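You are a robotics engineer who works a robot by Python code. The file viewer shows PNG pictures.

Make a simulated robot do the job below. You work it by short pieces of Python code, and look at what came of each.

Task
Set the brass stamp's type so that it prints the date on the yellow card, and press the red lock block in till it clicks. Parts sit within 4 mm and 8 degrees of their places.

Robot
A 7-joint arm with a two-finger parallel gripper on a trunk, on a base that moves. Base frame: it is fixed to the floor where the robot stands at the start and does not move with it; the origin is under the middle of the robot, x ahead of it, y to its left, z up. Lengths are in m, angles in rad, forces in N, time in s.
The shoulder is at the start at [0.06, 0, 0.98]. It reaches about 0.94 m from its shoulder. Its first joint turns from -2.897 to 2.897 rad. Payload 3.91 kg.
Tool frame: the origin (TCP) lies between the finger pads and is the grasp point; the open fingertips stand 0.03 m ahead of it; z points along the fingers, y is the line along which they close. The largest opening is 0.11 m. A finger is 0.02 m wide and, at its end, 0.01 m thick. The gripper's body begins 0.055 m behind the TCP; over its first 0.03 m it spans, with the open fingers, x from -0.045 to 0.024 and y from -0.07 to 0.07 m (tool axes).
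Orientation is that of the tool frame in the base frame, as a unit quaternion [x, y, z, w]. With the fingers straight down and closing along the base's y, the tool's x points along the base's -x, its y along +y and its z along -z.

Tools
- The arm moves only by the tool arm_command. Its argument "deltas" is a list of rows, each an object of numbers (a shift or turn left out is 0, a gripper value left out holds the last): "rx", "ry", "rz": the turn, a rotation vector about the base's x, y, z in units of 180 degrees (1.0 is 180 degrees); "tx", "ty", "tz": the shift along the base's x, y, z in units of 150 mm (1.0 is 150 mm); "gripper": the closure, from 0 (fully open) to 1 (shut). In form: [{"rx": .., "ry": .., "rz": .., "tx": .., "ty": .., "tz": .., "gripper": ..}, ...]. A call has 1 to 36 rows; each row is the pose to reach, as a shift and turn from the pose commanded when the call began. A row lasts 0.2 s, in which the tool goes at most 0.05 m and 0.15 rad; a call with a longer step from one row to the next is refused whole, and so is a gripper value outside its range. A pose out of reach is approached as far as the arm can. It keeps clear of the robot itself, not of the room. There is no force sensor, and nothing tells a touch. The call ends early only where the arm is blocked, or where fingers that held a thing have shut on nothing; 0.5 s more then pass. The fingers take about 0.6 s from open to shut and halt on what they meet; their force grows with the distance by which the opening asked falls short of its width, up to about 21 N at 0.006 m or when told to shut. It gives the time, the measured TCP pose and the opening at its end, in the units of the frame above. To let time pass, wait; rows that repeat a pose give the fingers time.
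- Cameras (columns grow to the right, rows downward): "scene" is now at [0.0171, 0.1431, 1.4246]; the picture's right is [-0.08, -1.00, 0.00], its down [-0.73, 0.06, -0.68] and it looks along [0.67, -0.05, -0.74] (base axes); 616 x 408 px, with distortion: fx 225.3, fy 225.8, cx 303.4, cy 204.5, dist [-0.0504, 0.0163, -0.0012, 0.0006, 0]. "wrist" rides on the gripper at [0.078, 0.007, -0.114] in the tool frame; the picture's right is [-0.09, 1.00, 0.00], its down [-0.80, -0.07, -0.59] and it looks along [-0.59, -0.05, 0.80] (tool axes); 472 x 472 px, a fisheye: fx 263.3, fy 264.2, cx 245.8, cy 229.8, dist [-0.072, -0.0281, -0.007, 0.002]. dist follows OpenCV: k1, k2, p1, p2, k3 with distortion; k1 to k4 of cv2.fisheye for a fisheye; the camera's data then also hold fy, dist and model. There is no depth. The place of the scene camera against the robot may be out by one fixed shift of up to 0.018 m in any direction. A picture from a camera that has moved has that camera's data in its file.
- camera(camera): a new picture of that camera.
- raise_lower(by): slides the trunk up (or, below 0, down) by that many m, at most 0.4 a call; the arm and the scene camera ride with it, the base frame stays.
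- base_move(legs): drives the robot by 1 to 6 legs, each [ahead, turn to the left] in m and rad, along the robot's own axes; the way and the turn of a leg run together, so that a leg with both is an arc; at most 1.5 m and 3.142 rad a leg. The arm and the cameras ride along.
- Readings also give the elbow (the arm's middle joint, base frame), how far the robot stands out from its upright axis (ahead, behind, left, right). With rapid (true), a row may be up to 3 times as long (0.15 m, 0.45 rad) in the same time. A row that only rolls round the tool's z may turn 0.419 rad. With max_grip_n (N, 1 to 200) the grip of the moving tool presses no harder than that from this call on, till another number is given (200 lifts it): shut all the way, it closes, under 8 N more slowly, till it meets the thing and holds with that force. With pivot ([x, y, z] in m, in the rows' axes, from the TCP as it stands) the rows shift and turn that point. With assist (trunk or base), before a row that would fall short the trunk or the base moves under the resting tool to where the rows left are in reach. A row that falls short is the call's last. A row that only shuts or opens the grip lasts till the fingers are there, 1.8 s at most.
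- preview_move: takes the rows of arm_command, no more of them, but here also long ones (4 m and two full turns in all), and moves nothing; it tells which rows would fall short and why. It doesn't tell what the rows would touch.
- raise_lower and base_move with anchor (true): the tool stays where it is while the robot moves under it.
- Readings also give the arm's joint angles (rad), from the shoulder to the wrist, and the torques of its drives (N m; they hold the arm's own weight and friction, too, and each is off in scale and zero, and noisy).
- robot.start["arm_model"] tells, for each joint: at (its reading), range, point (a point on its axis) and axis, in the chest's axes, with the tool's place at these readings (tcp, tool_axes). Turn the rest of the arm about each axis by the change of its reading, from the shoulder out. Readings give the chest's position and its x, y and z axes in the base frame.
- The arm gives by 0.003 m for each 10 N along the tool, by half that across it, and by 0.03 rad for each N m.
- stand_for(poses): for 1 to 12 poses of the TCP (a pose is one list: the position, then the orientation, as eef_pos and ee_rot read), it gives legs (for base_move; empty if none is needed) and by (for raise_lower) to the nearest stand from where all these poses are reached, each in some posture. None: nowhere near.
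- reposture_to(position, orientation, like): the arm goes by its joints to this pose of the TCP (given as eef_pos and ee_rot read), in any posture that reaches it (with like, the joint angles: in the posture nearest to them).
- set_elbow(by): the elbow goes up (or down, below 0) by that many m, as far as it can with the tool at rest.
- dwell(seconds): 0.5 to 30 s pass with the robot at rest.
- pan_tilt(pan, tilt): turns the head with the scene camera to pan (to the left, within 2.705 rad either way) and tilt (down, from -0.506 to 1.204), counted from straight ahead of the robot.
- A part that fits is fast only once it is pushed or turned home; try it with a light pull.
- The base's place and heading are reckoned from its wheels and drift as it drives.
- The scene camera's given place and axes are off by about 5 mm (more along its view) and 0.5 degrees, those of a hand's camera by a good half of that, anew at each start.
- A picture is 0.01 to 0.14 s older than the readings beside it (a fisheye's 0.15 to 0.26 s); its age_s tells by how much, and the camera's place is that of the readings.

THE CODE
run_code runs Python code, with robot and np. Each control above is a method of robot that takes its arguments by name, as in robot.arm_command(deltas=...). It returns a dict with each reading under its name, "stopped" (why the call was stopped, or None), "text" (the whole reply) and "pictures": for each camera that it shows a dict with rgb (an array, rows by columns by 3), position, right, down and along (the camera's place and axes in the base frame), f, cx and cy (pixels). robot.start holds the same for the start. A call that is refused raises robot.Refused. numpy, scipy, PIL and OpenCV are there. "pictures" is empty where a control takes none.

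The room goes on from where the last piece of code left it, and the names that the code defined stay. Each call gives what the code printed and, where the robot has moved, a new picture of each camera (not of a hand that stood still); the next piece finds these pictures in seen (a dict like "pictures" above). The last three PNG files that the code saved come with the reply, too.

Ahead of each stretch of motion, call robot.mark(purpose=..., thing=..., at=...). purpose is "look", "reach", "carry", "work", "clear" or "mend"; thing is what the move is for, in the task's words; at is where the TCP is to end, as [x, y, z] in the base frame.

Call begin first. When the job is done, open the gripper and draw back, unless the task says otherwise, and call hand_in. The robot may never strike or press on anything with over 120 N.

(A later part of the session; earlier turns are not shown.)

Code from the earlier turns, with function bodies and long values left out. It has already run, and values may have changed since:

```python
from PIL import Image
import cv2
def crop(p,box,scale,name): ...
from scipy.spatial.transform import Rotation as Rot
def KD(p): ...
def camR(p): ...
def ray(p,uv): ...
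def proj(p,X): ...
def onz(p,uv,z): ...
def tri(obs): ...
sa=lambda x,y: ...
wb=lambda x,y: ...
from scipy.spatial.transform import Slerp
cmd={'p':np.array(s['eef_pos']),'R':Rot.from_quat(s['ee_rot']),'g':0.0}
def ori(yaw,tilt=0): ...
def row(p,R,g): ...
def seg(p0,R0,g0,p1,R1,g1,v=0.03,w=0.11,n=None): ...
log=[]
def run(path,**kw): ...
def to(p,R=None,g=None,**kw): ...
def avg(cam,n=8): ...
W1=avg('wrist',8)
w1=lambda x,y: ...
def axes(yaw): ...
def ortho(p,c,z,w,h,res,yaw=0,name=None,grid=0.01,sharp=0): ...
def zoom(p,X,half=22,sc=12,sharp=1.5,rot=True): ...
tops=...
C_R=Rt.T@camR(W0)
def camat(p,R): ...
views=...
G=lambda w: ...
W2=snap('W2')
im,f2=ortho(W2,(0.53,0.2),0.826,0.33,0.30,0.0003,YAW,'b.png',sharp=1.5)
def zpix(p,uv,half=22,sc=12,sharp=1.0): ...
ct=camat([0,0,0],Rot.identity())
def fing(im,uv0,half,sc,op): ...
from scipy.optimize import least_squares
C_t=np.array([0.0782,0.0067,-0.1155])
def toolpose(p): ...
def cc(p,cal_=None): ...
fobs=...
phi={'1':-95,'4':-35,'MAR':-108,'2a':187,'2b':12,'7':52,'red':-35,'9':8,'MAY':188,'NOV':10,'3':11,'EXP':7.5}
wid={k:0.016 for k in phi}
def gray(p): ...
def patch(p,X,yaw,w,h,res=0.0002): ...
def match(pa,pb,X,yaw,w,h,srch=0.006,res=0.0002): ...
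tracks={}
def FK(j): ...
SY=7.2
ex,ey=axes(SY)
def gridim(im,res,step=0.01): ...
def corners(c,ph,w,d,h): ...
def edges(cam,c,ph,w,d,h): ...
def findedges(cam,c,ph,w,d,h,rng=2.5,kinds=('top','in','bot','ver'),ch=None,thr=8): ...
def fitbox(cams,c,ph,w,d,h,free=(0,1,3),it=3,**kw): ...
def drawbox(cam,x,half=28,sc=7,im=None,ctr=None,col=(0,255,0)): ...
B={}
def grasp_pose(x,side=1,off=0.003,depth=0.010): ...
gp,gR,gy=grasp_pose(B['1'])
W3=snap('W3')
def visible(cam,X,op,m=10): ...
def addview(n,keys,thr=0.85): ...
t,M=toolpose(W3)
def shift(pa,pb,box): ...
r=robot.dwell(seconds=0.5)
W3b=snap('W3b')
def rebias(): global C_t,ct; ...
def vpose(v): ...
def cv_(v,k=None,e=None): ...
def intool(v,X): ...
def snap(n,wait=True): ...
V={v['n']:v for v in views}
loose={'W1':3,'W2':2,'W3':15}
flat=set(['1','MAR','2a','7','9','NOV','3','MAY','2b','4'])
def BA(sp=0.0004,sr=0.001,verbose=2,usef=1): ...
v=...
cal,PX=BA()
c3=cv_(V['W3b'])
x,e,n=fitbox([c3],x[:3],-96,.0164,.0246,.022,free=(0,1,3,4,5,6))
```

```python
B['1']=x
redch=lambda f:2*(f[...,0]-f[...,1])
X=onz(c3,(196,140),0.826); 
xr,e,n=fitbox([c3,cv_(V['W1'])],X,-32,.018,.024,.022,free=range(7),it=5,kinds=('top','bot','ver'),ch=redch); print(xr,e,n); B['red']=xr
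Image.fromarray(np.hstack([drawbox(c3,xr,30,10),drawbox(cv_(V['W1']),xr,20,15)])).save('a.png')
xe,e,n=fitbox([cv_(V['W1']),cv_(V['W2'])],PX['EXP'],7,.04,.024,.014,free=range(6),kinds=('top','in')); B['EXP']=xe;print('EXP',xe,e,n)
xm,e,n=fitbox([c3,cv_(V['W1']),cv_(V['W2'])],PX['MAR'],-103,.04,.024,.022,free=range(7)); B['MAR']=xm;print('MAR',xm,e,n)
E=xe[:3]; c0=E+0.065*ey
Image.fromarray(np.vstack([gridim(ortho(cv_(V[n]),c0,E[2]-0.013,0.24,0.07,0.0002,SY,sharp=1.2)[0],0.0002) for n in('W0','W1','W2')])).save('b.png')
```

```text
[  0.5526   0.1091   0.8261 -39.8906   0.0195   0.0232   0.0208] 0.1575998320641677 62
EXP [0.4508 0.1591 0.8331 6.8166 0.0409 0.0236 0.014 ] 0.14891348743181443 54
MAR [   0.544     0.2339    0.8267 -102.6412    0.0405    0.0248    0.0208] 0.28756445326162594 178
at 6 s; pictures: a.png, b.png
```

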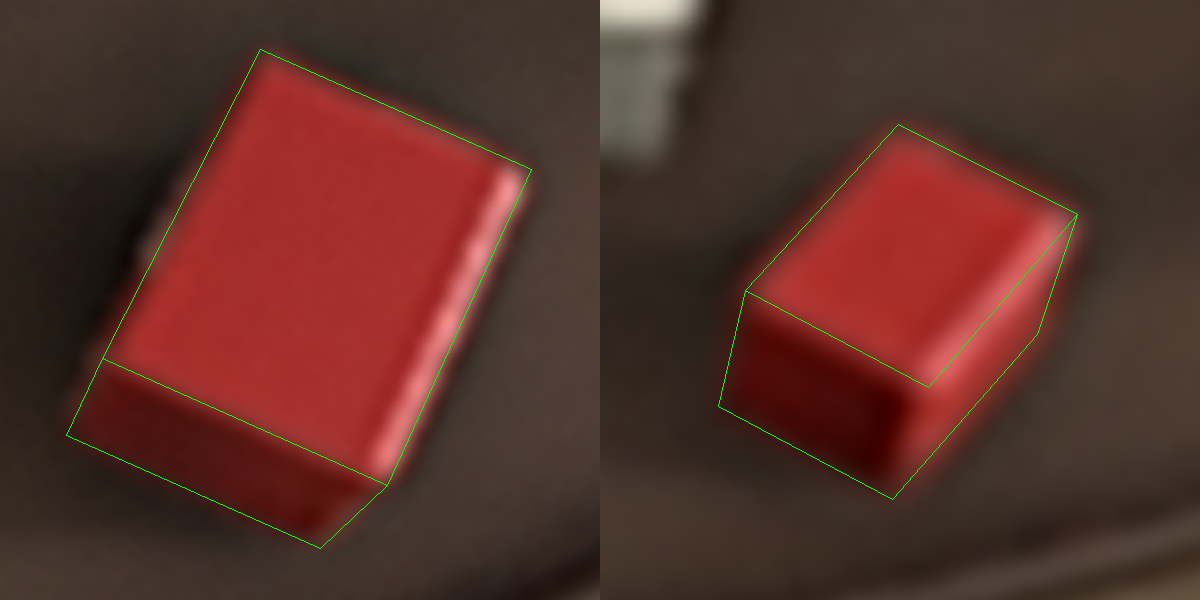

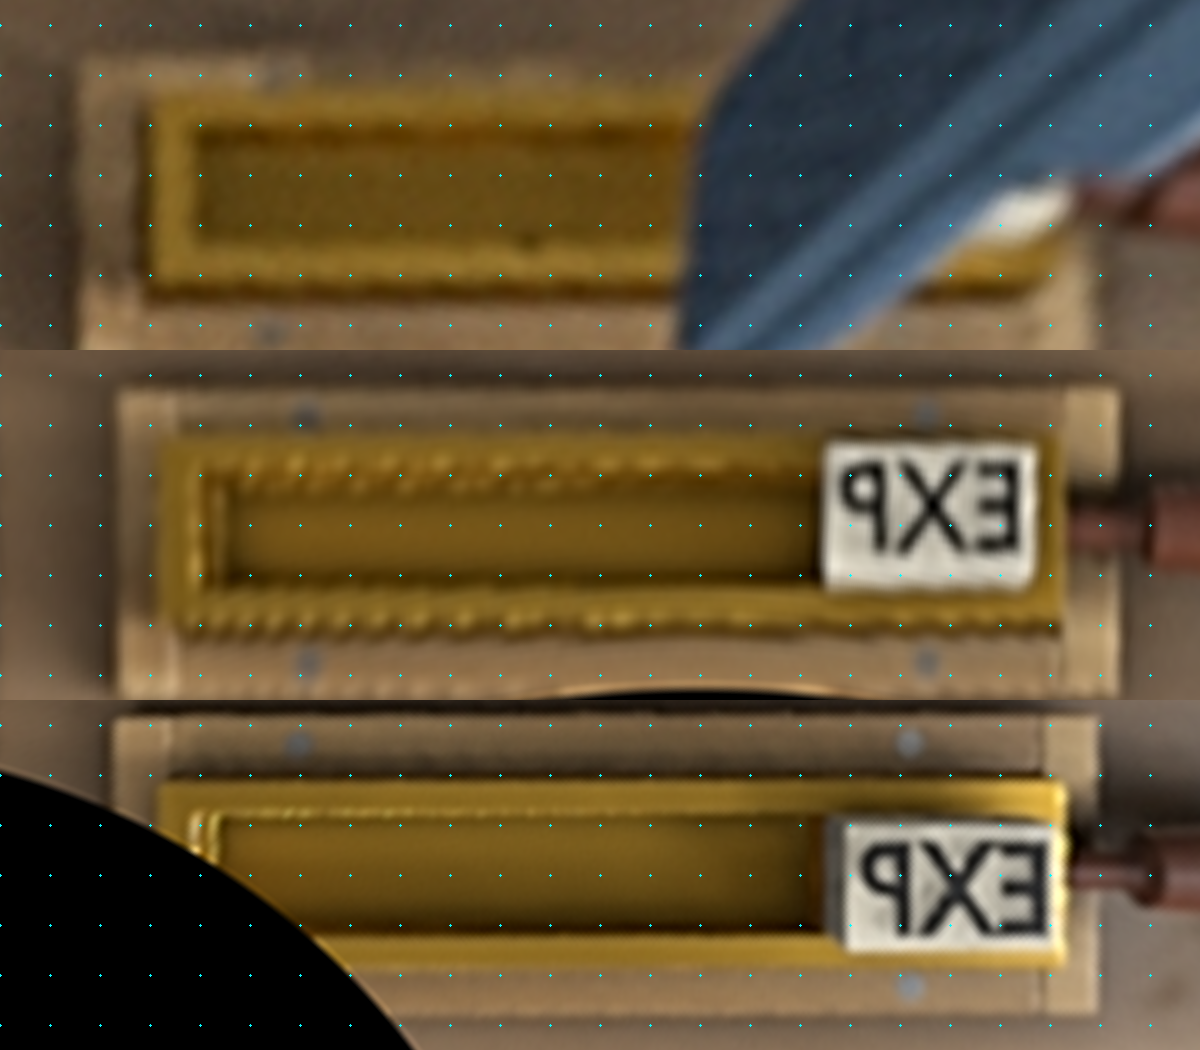

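```python
def seg(p0,R0,g0,p1,R1,g1,v=0.03,w=0.11,n=None,k=0.7):
    p0=np.array(p0,float);p1=np.array(p1,float)
    if n is None: n=max(2,int(np.ceil(max(np.linalg.norm(p1-p0)/v,(R1*R0.inv()).magnitude()/w))))
    sl=Slerp([0,1],Rot.concatenate([R0,R1]));out=[]
    for i in range(1,n+1):
        t=i/n; t=(1-k)*t+k*(3*t*t-2*t**3)
        out.append((p0+(p1-p0)*t,sl(min(t,1)),g0+(g1-g0)*t))
    return out
sm=lambda t:(lambda u:3*u*u-2*u**3)(np.clip(t,0,1))
def arc(p0,y0,g0,p1,y1,g1,zc,zl,w=0.115,v=0.03):
    """straight up to zl, then a flowing arc through height zc to p1, turning from yaw y0 to y1"""
    p0=np.array(p0,float);p1=np.array(p1,float)
    out=[(np.r_[p0[:2],p0[2]+(zl-p0[2])*t],ori(y0),g0) for t in(.2,.58,1)]
    n=max(5,int(np.ceil(max(np.linalg.norm(p1[:2]-p0[:2])/v,abs(np.radians(y1-y0))/w))))
    for i in range(1,n+1):
        t=i/n;u=.5*t+.5*sm(t);a=.15*t+.85*sm(t)
        z=zl+(zc-zl)*np.sin(min(t/.3,1)*np.pi/2)+(p1[2]-zc)*sm((t-.6)/.4)
        out.append((np.r_[p0[:2]+(p1[:2]-p0[:2])*a,z],ori(y0+(y1-y0)*u),g0+(g1-g0)*sm(t*2)))
    return out
tb=intool(V['W3b'],B['1'][:3]); gy=-6.5
gp=cmd['p']+cmd['R'].apply(tb-[0.0035,0,0.020]); print(gp)
robot.mark(purpose="reach",thing="type 1",at=gp.tolist())
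pa=to(gp,ori(gy),n=4); pa+=[pa[-1],(gp,ori(gy),1.0)]
r=run(pa,max_grip_n=14)
if 0.019<r['opening']<0.027:
    SY=7.2; ex,ey=axes(SY); PY=SY+90
    pp=E+(0.0203+0.008+0.002+0.0035)*ey; pp[2]=0.8322+0.020
    robot.mark(purpose="carry",thing="type 1",at=pp.tolist())
    r=run(arc(gp,gy,1,pp+[0,0,0.028],PY,1,0.892,0.876))
    W4=snap('W4')
    Image.fromarray(zpix(W4,(250,170),100,6)[::-1,::-1]).save('a.png')
```

```text
[0.5933 0.1385 0.8475]
stopped None t 8.5 pos [0.5948, 0.1385, 0.8468] err mm [ 1.5  0.  -0.7] rot err deg [ 0.11 -0.12 -0.15] open 0.0232
stopped None t 12.7 pos [0.4459, 0.1928, 0.8801] err mm [-0.7  0.1 -0.1] rot err deg [-0.15 -0.17 -0.14] open 0.0232
W4 t 13.2 cam-cmd [ 0.2 -0.5  0.8] FK-cmd [-0.8 -0.8 -0.2] read-cmd [-0.5  0.2 -0.1] open 0.0232 tq [0.0, -13.56, 1.21, -5.03, 0.07, 0.05, 0.11]
at 13 s; pictures: scene, wrist, a.png
```

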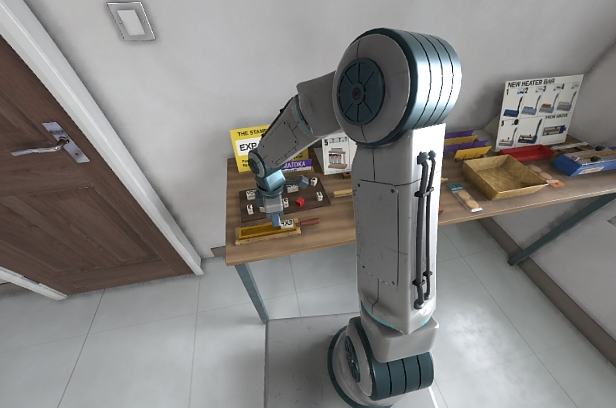

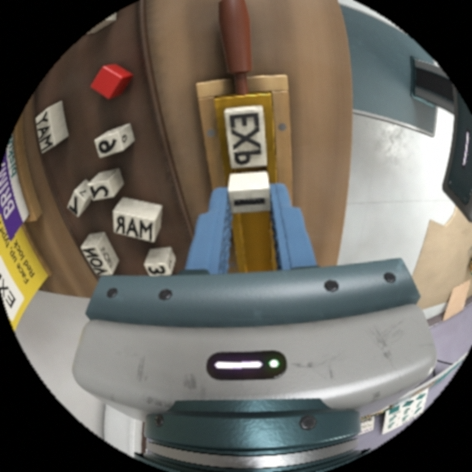

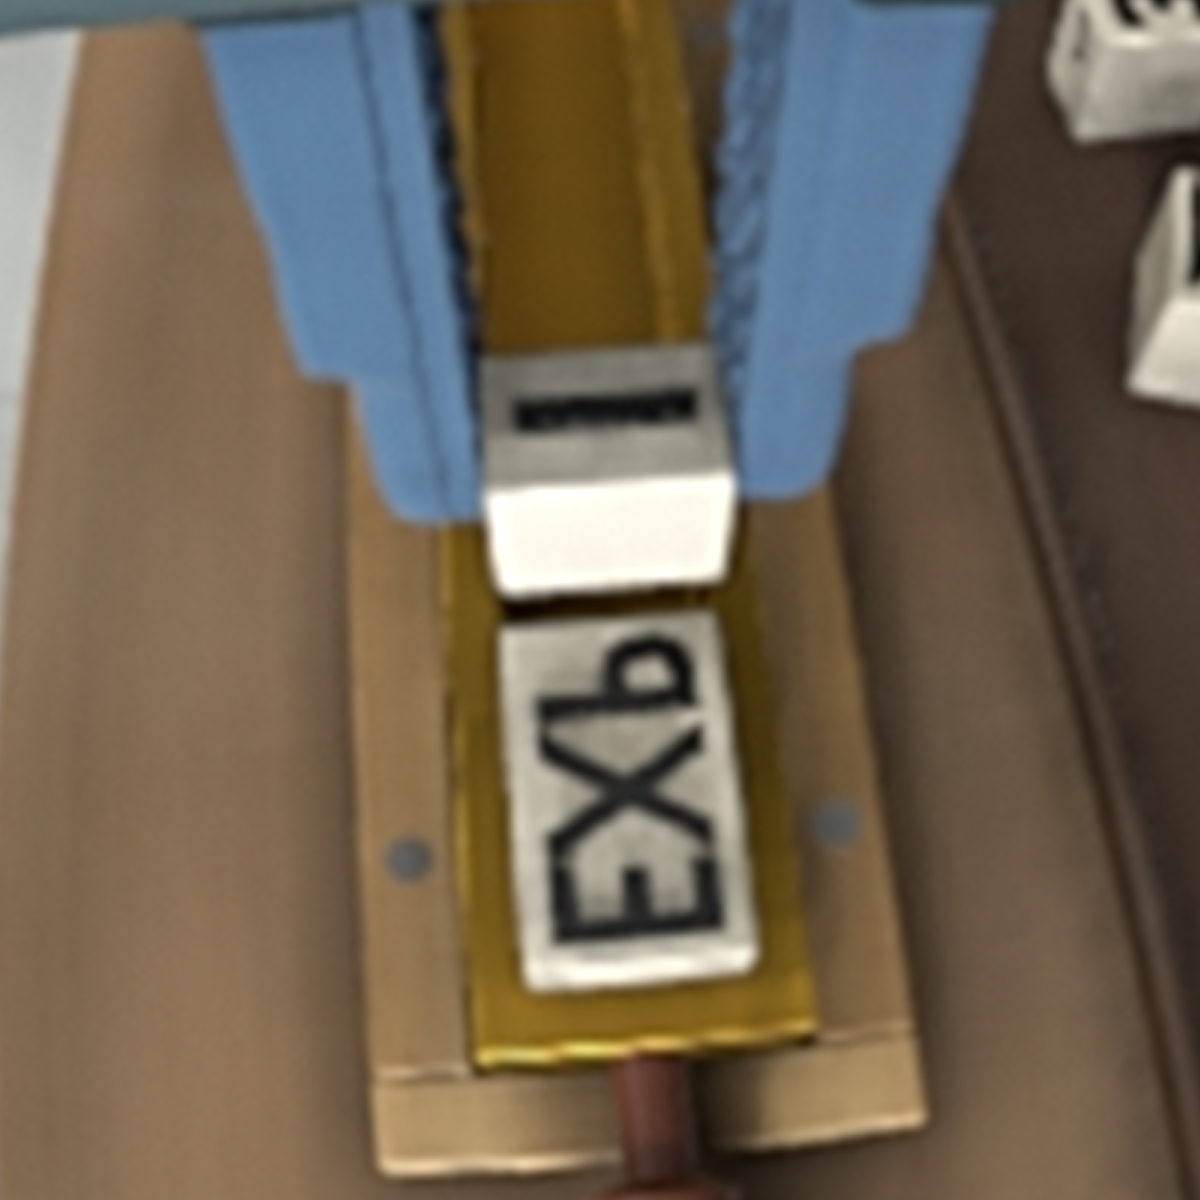

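```python
moved={'1'}
c4=cv_(V['W4'])
def blob(p,uv,rad=5):
    f=p['f32']; m=f[...,2]/(f[...,0]+1); uv=np.array(uv,float)
    for _ in range(4):
        x0,y0=int(round(uv[0])),int(round(uv[1])); yy,xx=np.mgrid[y0-rad-1:y0+rad+2,x0-rad-1:x0+rad+2]; mm=m[yy,xx]; d=np.hypot(xx-uv[0],yy-uv[1])
        bg=np.percentile(mm[(d>rad-1)&(d<rad+1)],60); w=np.clip(mm-bg-0.3*(mm[d<rad].max()-bg),0,None)*(d<rad); uv=np.array([(w*xx).sum(),(w*yy).sum()])/w.sum()
    return uv
z4=lambda x,y:(350-(x+1)/6,270-(y+1)/6)
tracks['s2']={'W4':blob(W4,z4(836,824)),'W2':blob(W2,tracks['s2']['W2'],4),'W1':blob(W1,tracks['s2']['W1'],3),'W3b':blob(W3b,tracks['s2']['W3b'],4)}
X=onz(c4,z4(408,859),PX['s2'][2]); tracks['s3']={'W4':blob(W4,z4(408,859)),'W2':blob(W2,proj(cv_(V['W2']),X),4),'W1':blob(W1,proj(cv_(V['W1']),X),3)}
u=blob(W2,proj(W2,f2(226,660)),4); X=onz(cv_(V['W2']),u,PX['s2'][2]); tracks['s1']={'W2':u,'W1':blob(W1,proj(cv_(V['W1']),X),3),'W4':blob(W4,proj(c4,X),3)}
addview('W4',[k for k in tracks if k not in moved and k in wid])
cal,PX=BA()
c4=cv_(V['W4'])
xe,e,n=fitbox([cv_(V['W1']),cv_(V['W2']),c4],PX['EXP'],7,.04,.024,.014,free=range(6),kinds=('top','in')); B['EXP']=xe;print('EXP',xe,e,n); E=xe[:3]
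print('EXP in tool',intool(V['W4'],E))
c0=E+0.045*ey
hc=cc(ct); hc.update(f32=W4['f32'],rgb=W4['rgb'])
A=gridim(ortho(c4,c0,E[2]-0.013,0.18,0.06,0.00015,SY,sharp=1.)[0],0.00015)
A2=gridim(ortho(c4,c0,E[2],0.18,0.06,0.00015,SY,sharp=1.)[0],0.00015)
t=V['W4']['tp'][0]+V['W4']['e'][:3]
A3=gridim(ortho(c4,t,t[2]-0.020,0.18,0.06,0.00015,SY,sharp=1.)[0],0.00015)
Image.fromarray(np.vstack([A,A2,A3])).save('a.png'); print('tcp rel E',(t-E)@ex,(t-E)@ey,(t-E)[2])
```

```text
MAR [ 1.1 -0. ] 0.93; 2a [ 1.8 -1.4] 0.27; 7 [ 1.2 -0.1] 0.94; 9 [1.5 0.2] 0.87; EXP [1.3 0.1] 0.94; 
cal mm [ 3.7735 -1.9434 -0.1383] deg [ 0.1552 -0.085  -0.0449] f [ 0.683  -0.2894] sd [0.4609 0.334  1.0856] [0.1009 0.1098 0.1236] rms 1.0334147150510302
W0 3 rms px 0.17 e [ 0.11 -0.01  0.09] [-0.005 -0.026  0.003]
W1 13 rms px 0.13 e [-1.12  1.22  0.14] [0.172 0.264 0.039]
W2 11 rms px 0.11 e [-0.07  0.18 -0.77] [-0.021 -0.03  -0.096]
W3b 8 rms px 0.05 e [-0.11 -0.15 -0.13] [-0.009  0.007 -0.004]
W4 7 rms px 1.77 e [ 0.14 -0.02  0.22] [-0.001 -0.018  0.032]
1 [0.59   0.1385 0.8279] [0.6 0.4 1.2] 3
MAR [0.5442 0.2332 0.828 ] [0.4 0.5 1.2] 5
2a [0.5348 0.1854 0.8279] [0.4 0.4 1.2] 3
7 [0.6027 0.2118 0.828 ] [0.6 0.4 1.2] 4
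9 [0.5526 0.1594 0.828 ] [0.4 0.3 1.2] 4
NOV [0.6019 0.28   0.828 ] [0.7 0.7 1.2] 3
3 [0.5301 0.2832 0.828 ] [0.5 0.6 1.2] 3
EXP [0.4508 0.1598 0.8316] [0.4 0.3 1.2] 3
s2 [0.4759 0.1613 0.8097] [0.4 0.3 1.3] 4
MAY [0.6287 0.1328 0.828 ] [0.7 0.4 1.2] 2
2b [0.5771 0.0354 0.8279] [0.6 0.7 1.2] 2
s3 [0.4248 0.1545 0.8092] [0.4 0.4 1.3] 3
s1 [0.4605 0.2877 0.8143] [0.5 0.7 1.4] 3
EXP [0.4503 0.1584 0.8312 7.2496 0.0413 0.0244 0.014 ] 0.2123658954961554 105
EXP in tool [0.0343 0.0007 0.0495]
tcp rel E 0.0007117579540961903 0.03433257320059788 0.049426934374489195
at 13 s; pictures: a.png
```

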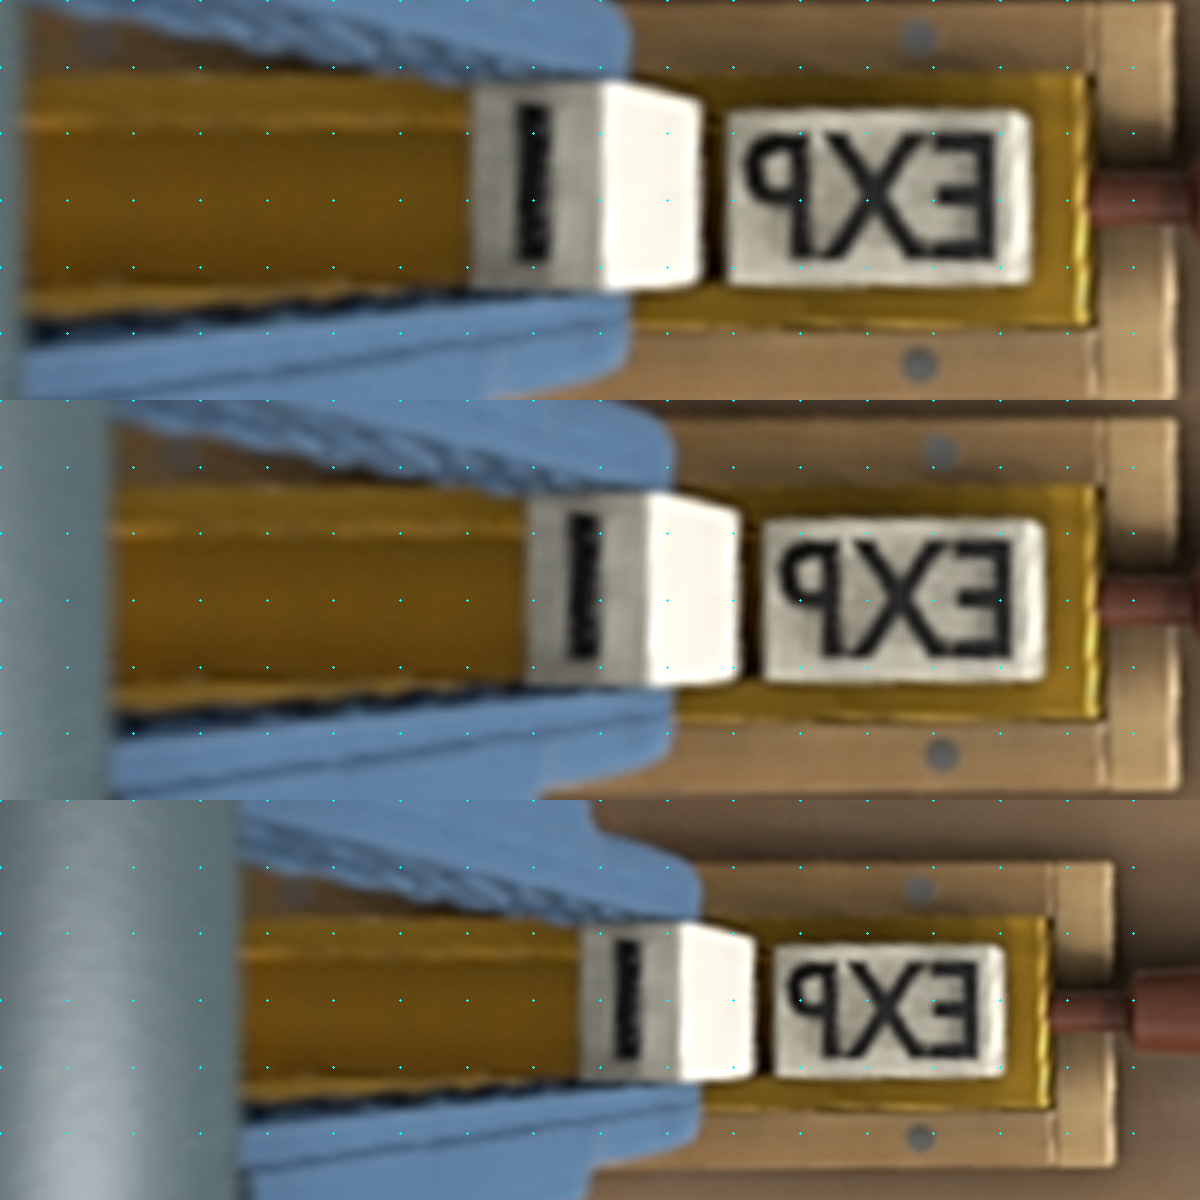

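```python
tracks['s1'].pop('W4'); cal,PX=BA(verbose=1)
c4=cv_(V['W4']); xe,e,n=fitbox([cv_(V['W1']),cv_(V['W2']),c4],PX['EXP'],7,.04,.024,.014,free=range(6),kinds=('top','in')); E=xe[:3]; print(xe,PX['EXP'],PX['1'],intool(V['W4'],E))
p0=cmd['p']-0.0005*ex; Z=np.array([0,0,1.]); R=ori(PY)
at=lambda p,z:np.r_[p[:2],z]
pa=[(at(p0,z),R,1) for z in(0.878,0.873,0.867,0.862,0.858,0.8545,0.8526)]+[(at(p0-0.0009*ey,0.8522),R,1),(at(p0-0.0016*ey,0.8518),R,1),(at(p0-0.0016*ey,0.8512),R,1)]
r=run(pa); W5=snap('W5')
def strips(n,ctr=0.045,ztop=0.020,name='a.png'):
    c=cv_(V[n]); t=V[n]['tp'][0]+V[n].get('e',np.zeros(6))[:3]
    print('tcp rel E mm: across',round((t-E)@ex*1e3,2),'along',round((t-E)@ey*1e3,2),'up',round((t-E)[2]*1e3,2))
    c0=E+ctr*ey
    Image.fromarray(np.vstack([gridim(ortho(c,c0,z,0.18,0.06,0.00015,SY,sharp=1.)[0],0.00015) for z in(E[2]-0.013,E[2],t[2]-ztop)])).save(name)
def localize(n,keys=None):
    keys=[k for k in tracks if k not in moved and k in wid] if keys is None else keys
    addview(n,keys); v=V[n]
    for k in('s2','s3'):
        if visible(cv_(v),PX[k],v['op']): tracks[k][n]=blob(v['pic'],proj(cv_(v),PX[k]))
    ks=[k for k in tracks if n in tracks[k] and k in PX]; X=np.array([PX[k] for k in ks]); U=np.array([tracks[k][n] for k in ks])
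    def res(e):
        d=((proj(cv_(v,None,e),X)-U)/0.2).ravel(); return np.r_[np.sign(d)*np.sqrt(8*(np.sqrt(1+d*d/4)-1)),e[:3]/0.0006,e[3:]/0.0015]
    if ks:
        v['e']=least_squares(res,np.zeros(6),x_scale=.001).x
        print('e',np.round(v['e'][:3]*1e3,2),np.degrees(v['e'][3:]).round(2),dict(zip(ks,(proj(cv_(v),X)-U).round(1).tolist())))
localize('W5'); strips('W5')
```

```text
cal mm [ 3.8183 -1.9863 -0.1855] deg [ 0.145  -0.1022 -0.046 ] f [ 0.6869 -0.3424] sd [0.4814 0.3339 1.0866] [0.1006 0.1164 0.1236] rms 0.37335812113975825
W0 3 rms px 0.15 e [ 0.09 -0.02  0.07] [-0.004 -0.021  0.001]
W1 13 rms px 0.08 e [-1.29  1.19  0.13] [0.139 0.245 0.092]
W2 11 rms px 0.05 e [-0.16  0.07 -0.62] [ 0.001 -0.022 -0.024]
W3b 8 rms px 0.04 e [-0.08 -0.15 -0.1 ] [-0.014  0.006  0.011]
W4 6 rms px 0.07 e [0.18 0.01 0.17] [ 0.007 -0.02  -0.009]
[0.4503 0.1584 0.8315 7.2543 0.0412 0.0244 0.014 ] [0.4508 0.1597 0.8319] [0.5901 0.1385 0.828 ] [0.0343 0.0007 0.0491]
stopped None t 15.5 pos [0.444, 0.1918, 0.8507] err mm [-2.3  0.8 -0.5] rot err deg [-0.08 -0.09 -0.14] open 0.0232
W5 t 16.0 cam-cmd [ 0.3  1.4 -0.5] FK-cmd [-0.5  0.2 -0.8] read-cmd [-2.3  0.8 -0.6] open 0.0232 tq [1.42, -14.88, 0.08, -5.29, -0.27, -0.28, 0.06]
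MAR [ 0.9 -0.3] 0.92; 2a [5.1 0.3] 0.27; 7 [ 0.7 -0.2] 0.9; 9 [ 1.3 -0.2] 0.85; EXP [1.8 0. ] 0.95; 
e [0.9  0.08 0.06] [ 0.03 -0.03 -0.02] {'MAR': [0.2, 0.1], '7': [0.1, -0.1], '9': [-0.1, -0.2], 'EXP': [0.0, -0.2], 's2': [-0.1, 0.3], 's3': [0.0, 0.1]}
tcp rel E mm: across 0.56 along 33.43 up 19.52
at 16 s; pictures: scene, wrist, a.png
```

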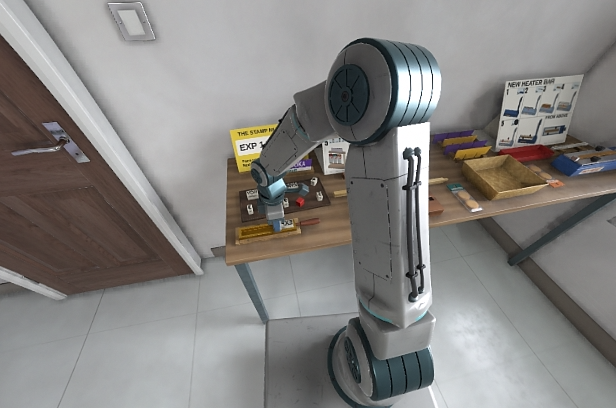

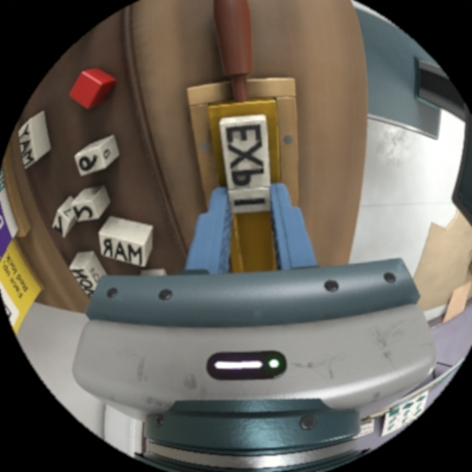

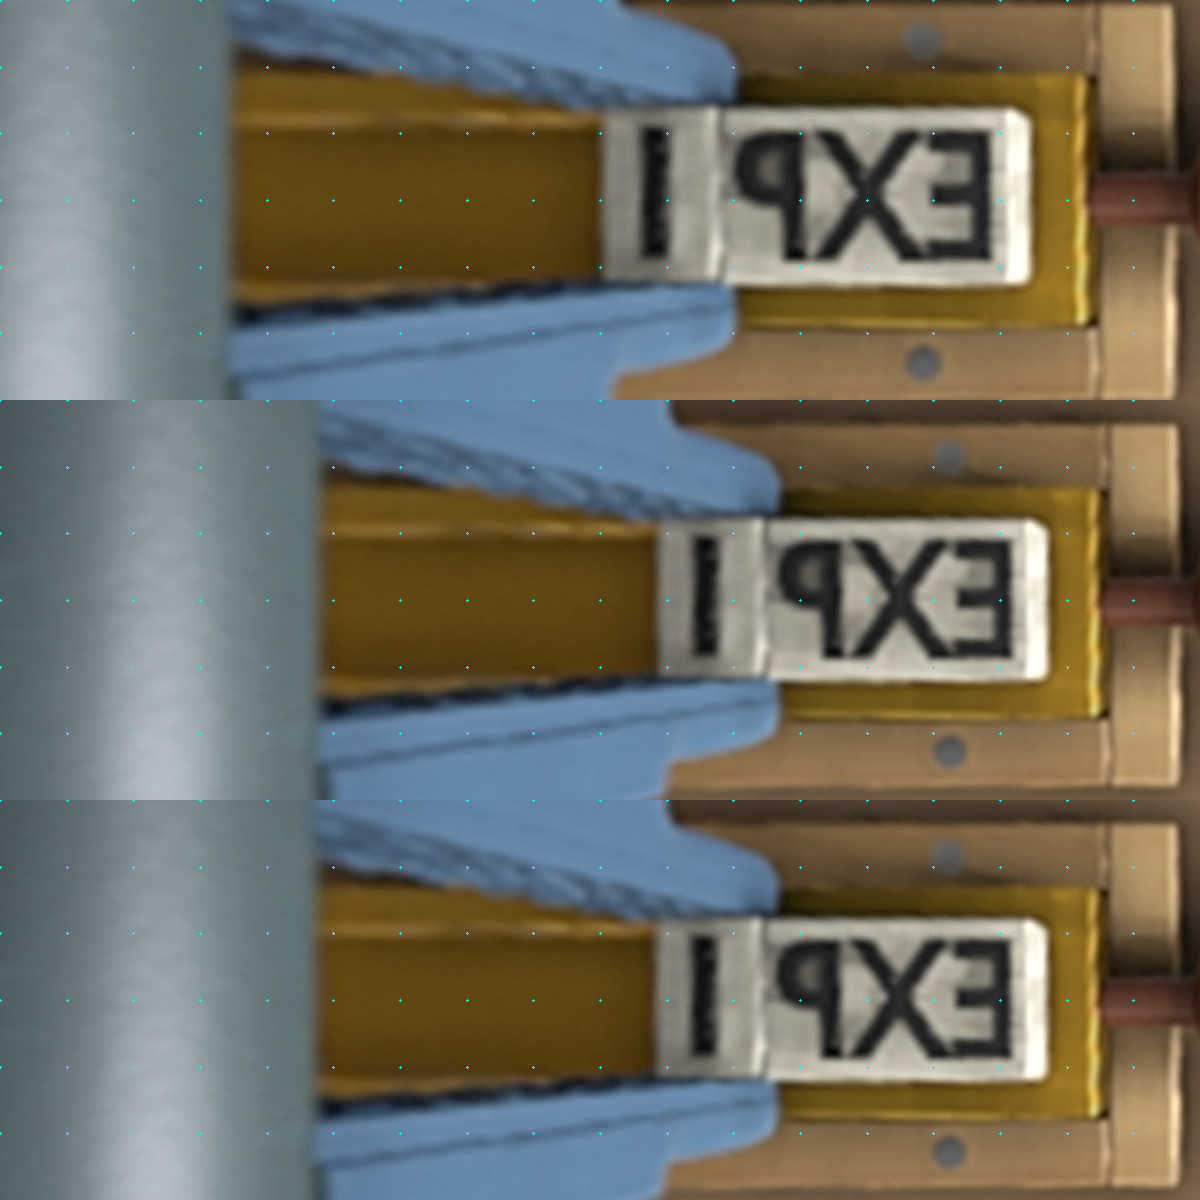

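```python
c1=cv_(V['W1']); ZT=0.8274
X=onz(c1,w1(*tops['4']),ZT)
x,e,n=fitbox([c1],X,-35,.0165,.0246,.0218,it=4); print(x,e,n); B['4']=x
for k in('1','2b','MAY'):
    y,e,n=fitbox([c1],at(PX[k],ZT),phi[k],wid[k]+.0005,.0246,.0218,it=4); print(k,y,e,PX[k])
print('sign base front corners',onz(c1,w1(533,606),0.803),onz(c1,w1(972,572),0.803),'tray corner',onz(c1,w1(1020,600),0.806))
Image.fromarray(np.hstack([drawbox(c1,x,20,14),ortho(c1,x[:3],ZT,.056,.056,.0001,x[3],sharp=1.5)[0]])).save('a.png')
```

```text
[  0.6552   0.0472   0.8274 -35.2944   0.0165   0.0246   0.0218] 0.3231260544744 18
1 [  0.5895   0.1387   0.8274 -96.3547   0.0165   0.0246   0.0218] 0.20053962301604422 [0.5901 0.1385 0.828 ]
2b [0.5742 0.0365 0.8274 8.5677 0.0165 0.0246 0.0218] 0.4814849485374466 [0.5772 0.0353 0.828 ]
MAY [  0.6283   0.1328   0.8274 192.0832   0.0405   0.0246   0.0218] 0.5641650718154526 [0.6288 0.1329 0.828 ]
sign base front corners [0.6956 0.2375 0.803 ] [0.7119 0.0416 0.803 ] tray corner [0.687  0.0246 0.806 ]
at 16 s; pictures: a.png
```

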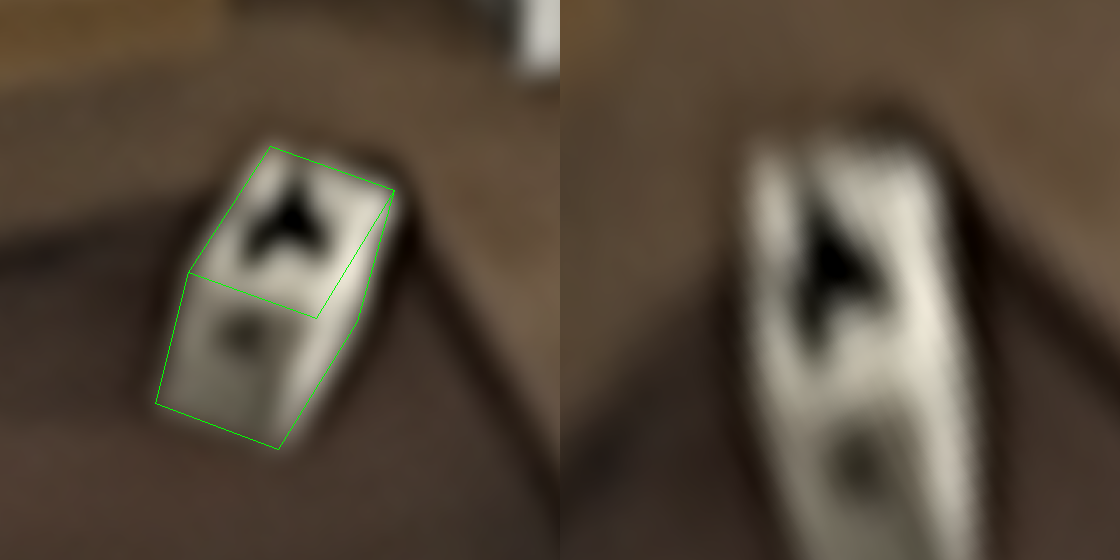

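```python
c0_=cv_(V['W0'])
S2=avg('scene',4)
print('board BL',onz(c1,w1(1062,572),0.802))
sc_=dict(S2)
obs=[(PX['3'],sa(238,520)),(PX['MAR'],sa(326,503)),(PX['EXP'],sa(460,617)),(PX['NOV'],sa(252,434)),(PX['MAY'],sa(492,388)),(PX['2b'],sa(657,443)),(B['4'][:3],sa(626,355)),(PX['7'],sa(366,430))]
def rs(d):
    q=dict(S2);q['position']=S2['position']+d; return np.r_[np.concatenate([proj(q,X)-u for X,u in obs]),d/0.05]
q=least_squares(rs,np.zeros(3)); print(q.x,q.fun.round(1)); sc_['position']=S2['position']+q.x
print('sign top right',tri([(c1,w1(968,432)),(sc_,sa(612,236))]))
Image.fromarray(np.hstack([zpix(S2,(335,150),50,6),zpix(W1,(120,220),75,4)[::-1,::-1]])).save('a.png')
```

```text
board BL [ 0.7075 -0.0027  0.802 ]
[-0.0139 -0.0057 -0.0262] [-0.1  0.5  0.1 -0.5 -0.5 -0.3  0.1  0.1  0.3  0.6  0.4 -0.3 -0.   0.4
 -0.1 -0.4 -0.3 -0.1 -0.5]
sign top right (array([0.7307, 0.0495, 0.8672]), [array([-0., -0.]), array([-0., -0.])])
at 16 s; pictures: a.png
```

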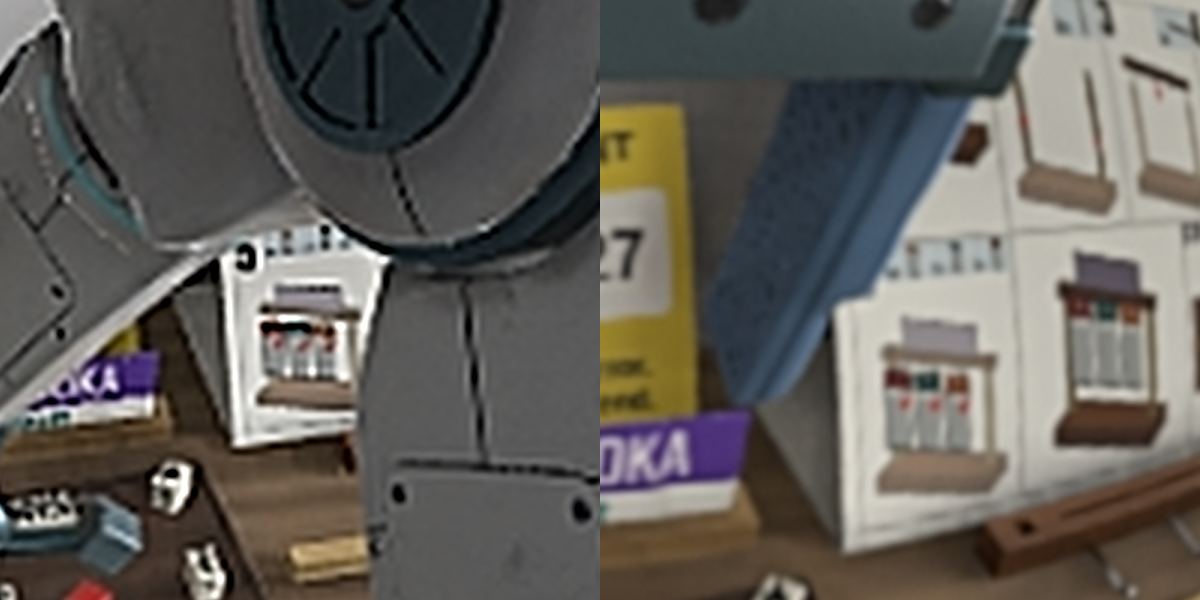

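```python
Xa,e=tri([(c0_,wb(245,745)),(c1,(37,212)),(sc_,(401,148))]); print(Xa,e)
BL=onz(c1,w1(1062,572),0.802); BR=onz(sc_,(416,163),0.802); print(BL,onz(sc_,(285+232/6,100+445/6),.802),BR,onz(c0_,wb(198,672),.802))
nb=np.cross(BR-BL,Xa-BL); nb/=np.linalg.norm(nb); print(nb)
def onpl(c,uv): d=ray(c,uv); return c['position']+d*((BL-c['position'])@nb)/(d@nb)
T1=onpl(c1,(195-235/4,295-306/4)); T2=onpl(sc_,(285+218/6,100+250/6)); TR=onpl(sc_,(418,88)); print(T1,T2,TR)
up=(T1-BL)/(T1-BL)[2]
brd=np.array([BL+a*(BR-BL)+h*up for a in np.linspace(0,1,40) for h in np.linspace(0,.25,40)])
for yaw in(45,52,60):
    R_=ori(yaw); tp=at(B['4'][:3]-R_.apply([.0035,0,0]),.8475); L=R_.inv().apply(brd-tp)
    def dbox(lo,hi): return np.linalg.norm(np.maximum(np.maximum(lo-L,L-hi),0),axis=1).min()
    print(yaw,dbox(np.array([-.045,-.07,-.085]),np.array([.024,.07,-.055])),dbox(np.array([-.055,-.08,-.25]),np.array([.05,.08,-.085])),dbox(np.array([0,-.03,-.16]),np.array([.11,.04,-.09])))
```

```text
[ 0.811  -0.3534  0.8453] [array([1.4, 0.6]), array([-1.8,  0.1]), array([-0.1,  0.2])]
[ 0.7075 -0.0027  0.802 ] [ 0.7116 -0.0006  0.802 ] [ 0.7577 -0.4163  0.802 ] [ 0.7652 -0.4287  0.802 ]
[-0.5773 -0.0701  0.8135]
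[ 0.8128 -0.0156  0.8756] [ 0.8234 -0.0009  0.8844] [ 1.0546 -0.4795  1.0072]
45 0.07699601776389996 0.09296000432156054 0.132668192920452
52 0.07933863467039844 0.09642320298904168 0.13237551838462336
60 0.08048639778591907 0.0983514161587208 0.13248637554309992
at 16 s; pictures: none, as the robot has not moved
```

```python
GO=G(0.042)
def release_and_go(prev,name,x,side=1,off=0.003,yaw=None,go=GO):
    p=cmd['p'].copy(); y0=cur['yaw']
    robot.mark(purpose="clear",thing=prev,at=at(p,0.876).tolist())
    gp,gR,gy=grasp_pose(x,side,off); gp[2]=0.8475
    if yaw is not None: gy=yaw
    run([(p,cmd['R'],G(0.040))])
    robot.mark(purpose="reach",thing=name,at=gp.tolist())
    r=run(arc(p,y0,G(0.040),gp+[0,0,0.02],gy,go,0.89,0.874)); cur['yaw']=gy
cur={'yaw':PY}
x=B['4'].copy(); x[3]=-38; x[:2]+=[0.001,-0.0005]
release_and_go("type 1","type 4",x)
W6=snap('W6'); localize('W6')
def pre(n,k,x0,w=.0163):
    c=cv_(V[n]); x,e,m=fitbox([c],at(x0[:3],ZT),x0[3],w,.0243,.0217,it=5); print(x,round(e,2),m,'in tool',intool(V[n],x[:3])); B[k]=x
    print('free',fitbox([c],x[:3],x[3],w,.0243,.0217,free=(0,1,3,4,5,6)))
    Image.fromarray(np.hstack([drawbox(c,x,50,6),ortho(c,x[:3],ZT,.06,.06,.0001,x[3],sharp=1.)[0]])).save('a.png')
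pre('W6','4',x)
```

```text
stopped None t 16.6 pos [0.4444, 0.1917, 0.8506] err mm [-1.9  0.7 -0.6] rot err deg [-0.08 -0.09 -0.14] open 0.0401
stopped None t 19.5 pos [0.6568, 0.0474, 0.8663] err mm [-1.2 -1.7 -1.2] rot err deg [-0.1   0.21  0.1 ] open 0.0401
W6 t 20.0 cam-cmd [-0.5 -0.3  0.3] FK-cmd [-0.9 -0.8 -0.5] read-cmd [-0.1  0.4 -1.5] open 0.0401 tq [0.18, -21.91, 0.78, -6.68, 0.08, 0.17, 0.01]
MAR [0.2 1. ] 0.78; 9 [0.4 1.3] 0.79; 2b [0.1 1.1] 0.57; 
[  0.6559   0.0473   0.8274 -34.6866   0.0163   0.0243   0.0217] 0.25 45 in tool [0.0026 0.0004 0.0398]
free (array([  0.6562,   0.0477,   0.8274, -34.5819,   0.0153,   0.0243,
         0.0246]), np.float64(0.19987804176455273), 43)
at 20 s; pictures: scene, wrist, a.png
```

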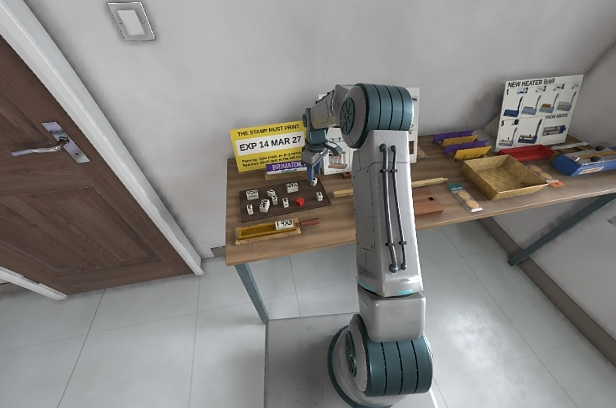

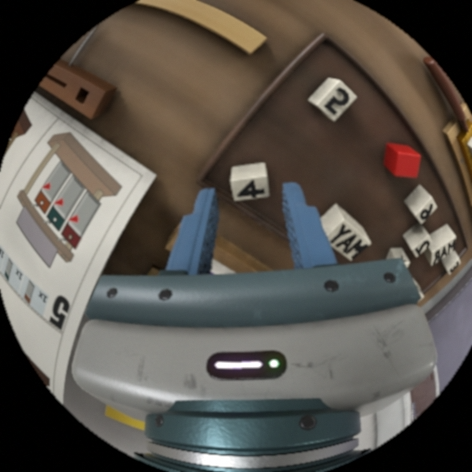

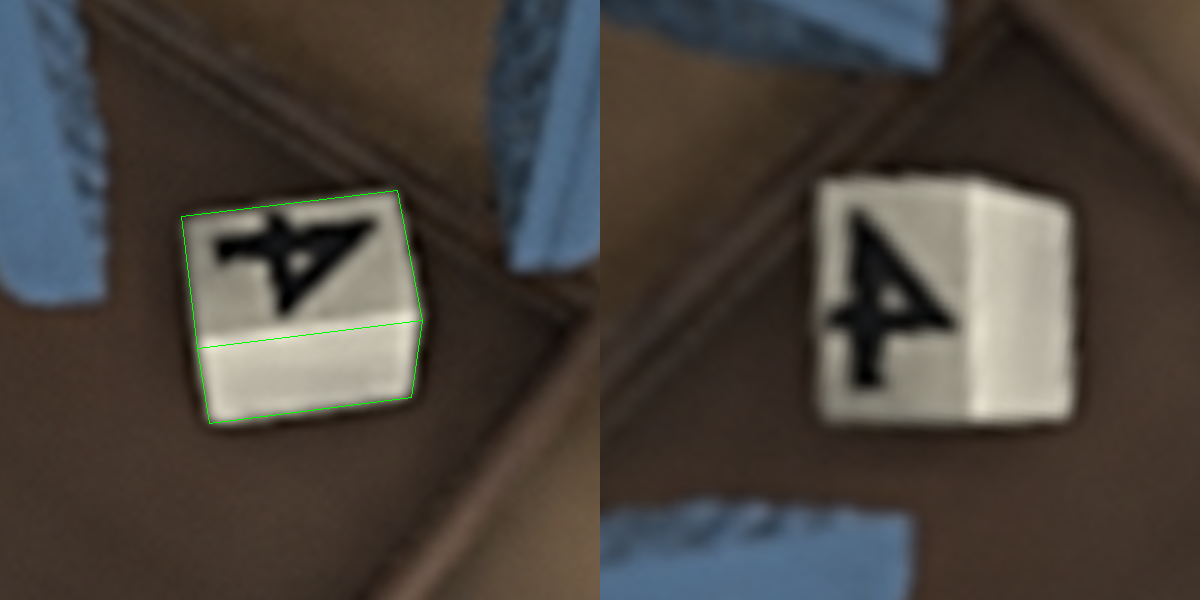

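```python
def pick_and_carry(n,k,name,along,off=0.0032,side=1,py=None,zg=0.8475,zh=0.880,lo=0.019,hi=0.027,grip=14):
    py=SY+90*side if py is None else py
    tb=intool(V[n],B[k][:3]); gy=B[k][3]+90*side; gy+=360*round((cur['yaw']-gy)/360)
    gp=at(cmd['p']+cmd['R'].apply(tb)-ori(gy).apply([off*side,0,0]),zg); print('grasp',gp,gy)
    robot.mark(purpose="reach",thing=name,at=gp.tolist())
    pa=to(gp,ori(gy),n=4); pa+=[pa[-1],(gp,ori(gy),1.0)]
    r=run(pa,max_grip_n=grip); cur['yaw']=gy
    assert lo<r['opening']<hi and r['stopped'] is None
    moved.add(k)
    pp=E+along*ey
    robot.mark(purpose="carry",thing=name,at=at(pp,zg+.0038).tolist())
    r=run(arc(gp,gy,1,at(pp,zh),py,1,zg+.045,zg+.029)); cur['yaw']=py
pick_and_carry('W6','4','type 4',0.0497)
W7=snap('W7'); localize('W7'); strips('W7')
```

```text
grasp [0.6579 0.0499 0.8475] 55.31341124181062
stopped None t 22.4 pos [0.6594, 0.0483, 0.8465] err mm [ 1.5 -1.6 -1. ] rot err deg [0.1  0.05 0.12] open 0.0233
stopped None t 25.3 pos [0.4432, 0.2079, 0.8817] err mm [-0.9  0.2  1.7] rot err deg [0.15 0.17 0.02] open 0.0233
W7 t 25.8 cam-cmd [0.  1.5 0.6] FK-cmd [-0.3 -0.2 -0.2] read-cmd [-0.8  0.3  1.4] open 0.0233 tq [0.2, -14.2, 1.05, -5.1, 0.09, 0.01, 0.07]
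MAR [ 0.9 -0.3] 0.94; 7 [ 0.7 -0.3] 0.93; 9 [ 1.1 -0.6] 0.88; NOV [ 0.5 -0.1] 0.9; EXP [ 1.7 -0.3] 0.95; 
e [ 0.96  0.32 -0.05] [ 0.   -0.02  0.  ] {'MAR': [0.0, -0.0], '7': [-0.0, -0.1], '9': [-0.1, 0.0], 'NOV': [0.1, -0.0], 'EXP': [-0.1, -0.1], 's2': [-0.1, 0.2], 's3': [0.1, 0.1]}
tcp rel E mm: across 0.85 along 50.37 up 48.98
at 26 s; pictures: scene, wrist, a.png
```

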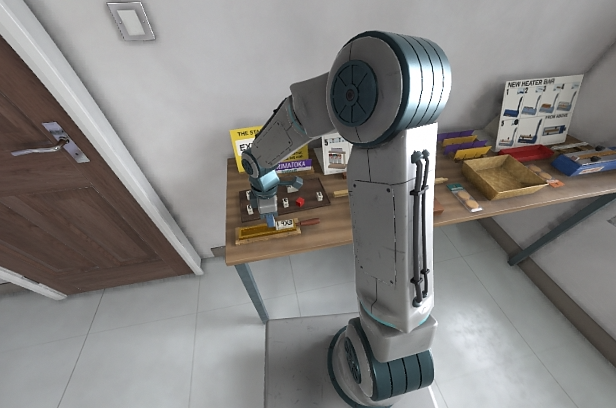

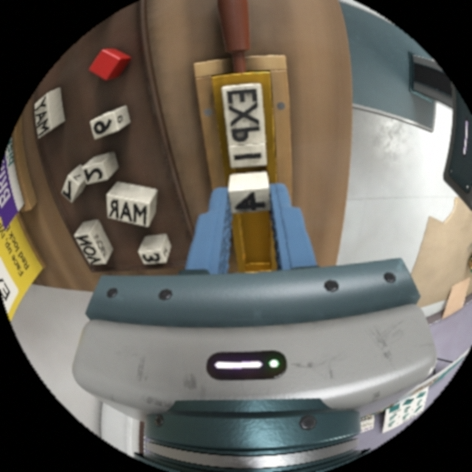

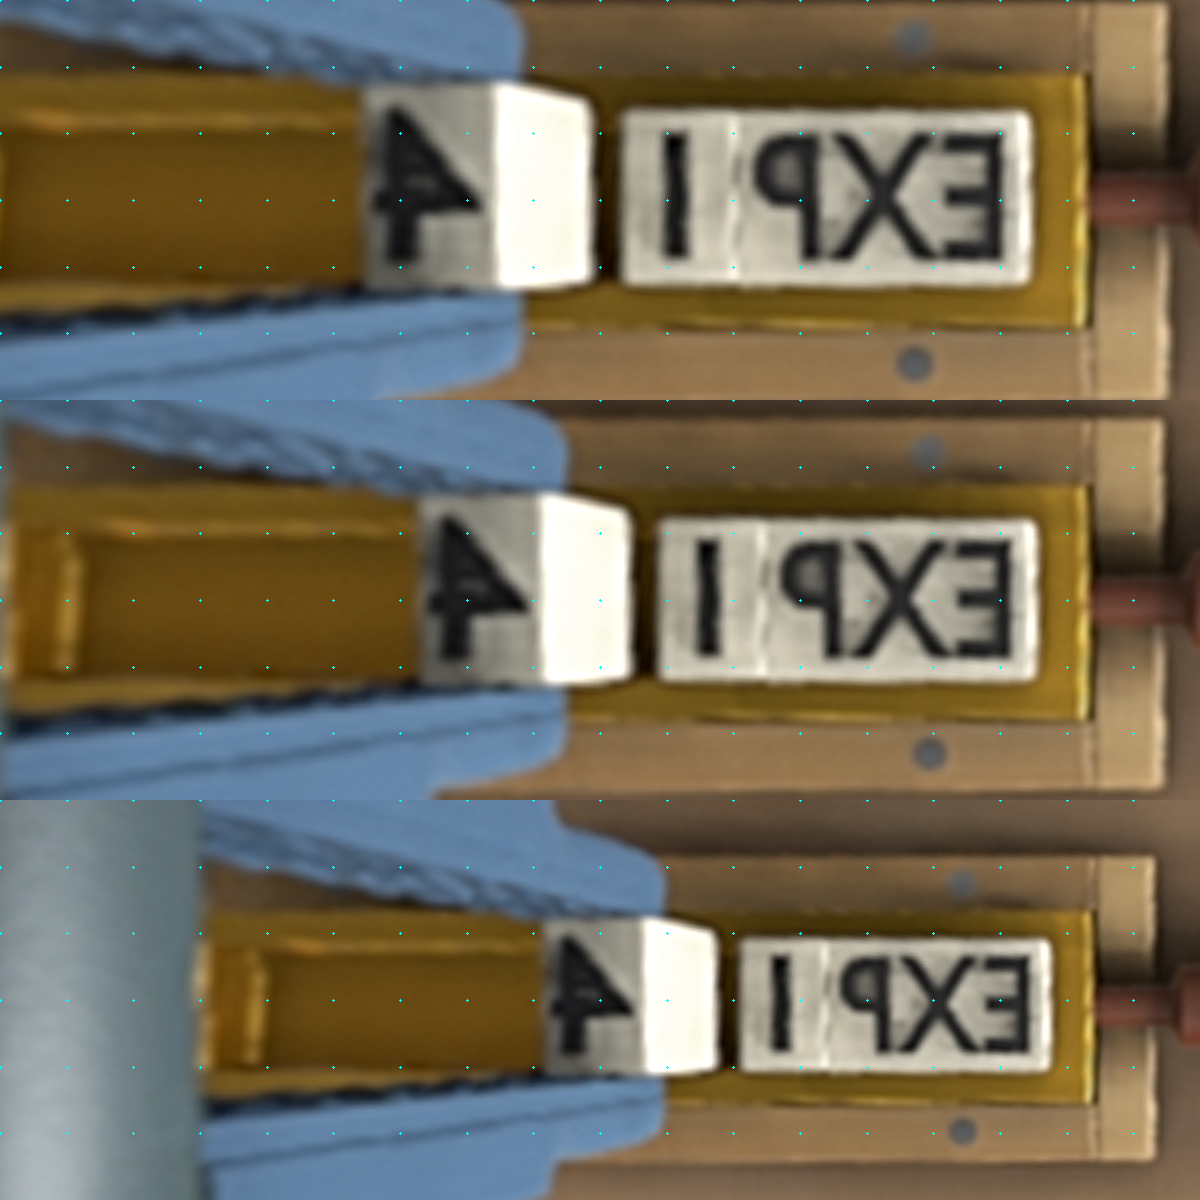

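```python
def insert(dx,slide,dy=0,zf=0.8512):
    p0=cmd['p']+dx*ex+dy*ey; R=cmd['R']; o=zf-0.8512
    pa=[(at(p0,z+o),R,1) for z in(0.878,0.873,0.867,0.862,0.858,0.8545,0.8526)]+[(at(p0-0.55*slide*ey,0.8522+o),R,1),(at(p0-slide*ey,0.8518+o),R,1),(at(p0-slide*ey,zf),R,1)]
    return run(pa)
insert(-0.0006,0.0020)
W8=snap('W8'); localize('W8'); strips('W8')
for k in('MAR','2a','7'):
    x,e,n=fitbox([cv_(V[n]) for n in('W1','W2','W3b')],B[k][:3],B[k][3],wid[k],.0243,.0217,free=range(7)); B[k]=x; print(k,x,e)
```

```text
stopped None t 28.0 pos [0.4435, 0.2059, 0.8507] err mm [-0.3  0.2 -0.5] rot err deg [ 0.24  0.1  -0.07] open 0.0233
W8 t 28.5 cam-cmd [0.7 1.5 0.7] FK-cmd [-0.2  0.4  0.1] read-cmd [-0.3  0.1 -0.5] open 0.0233 tq [1.32, -14.37, -0.05, -3.9, -0.2, 0.54, 0.06]
MAR [ 0.5 -1. ] 0.93; 2a [5.  0.5] 0.29; 7 [ 0.3 -1. ] 0.91; 9 [ 1.  -1.3] 0.87; EXP [ 1.7 -1.2] 0.96; 
e [0.79 0.65 0.18] [ 0.03 -0.01  0.02] {'MAR': [0.1, -0.0], '7': [0.1, -0.0], '9': [-0.1, -0.1], 'EXP': [-0.1, -0.1], 's2': [-0.2, 0.2], 's3': [0.2, 0.0]}
tcp rel E mm: across 0.42 along 48.62 up 19.97
MAR [   0.5434    0.2339    0.8269 -102.6557    0.0404    0.0248    0.0209] 0.2904960215226724
2a [  0.5346   0.1854   0.8269 186.3739   0.0163   0.0245   0.0227] 0.32996099984388744
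7 [ 0.6018  0.2114  0.8276 46.7241  0.0163  0.0247  0.0218] 0.3342481890410422
at 29 s; pictures: scene, wrist, a.png
```

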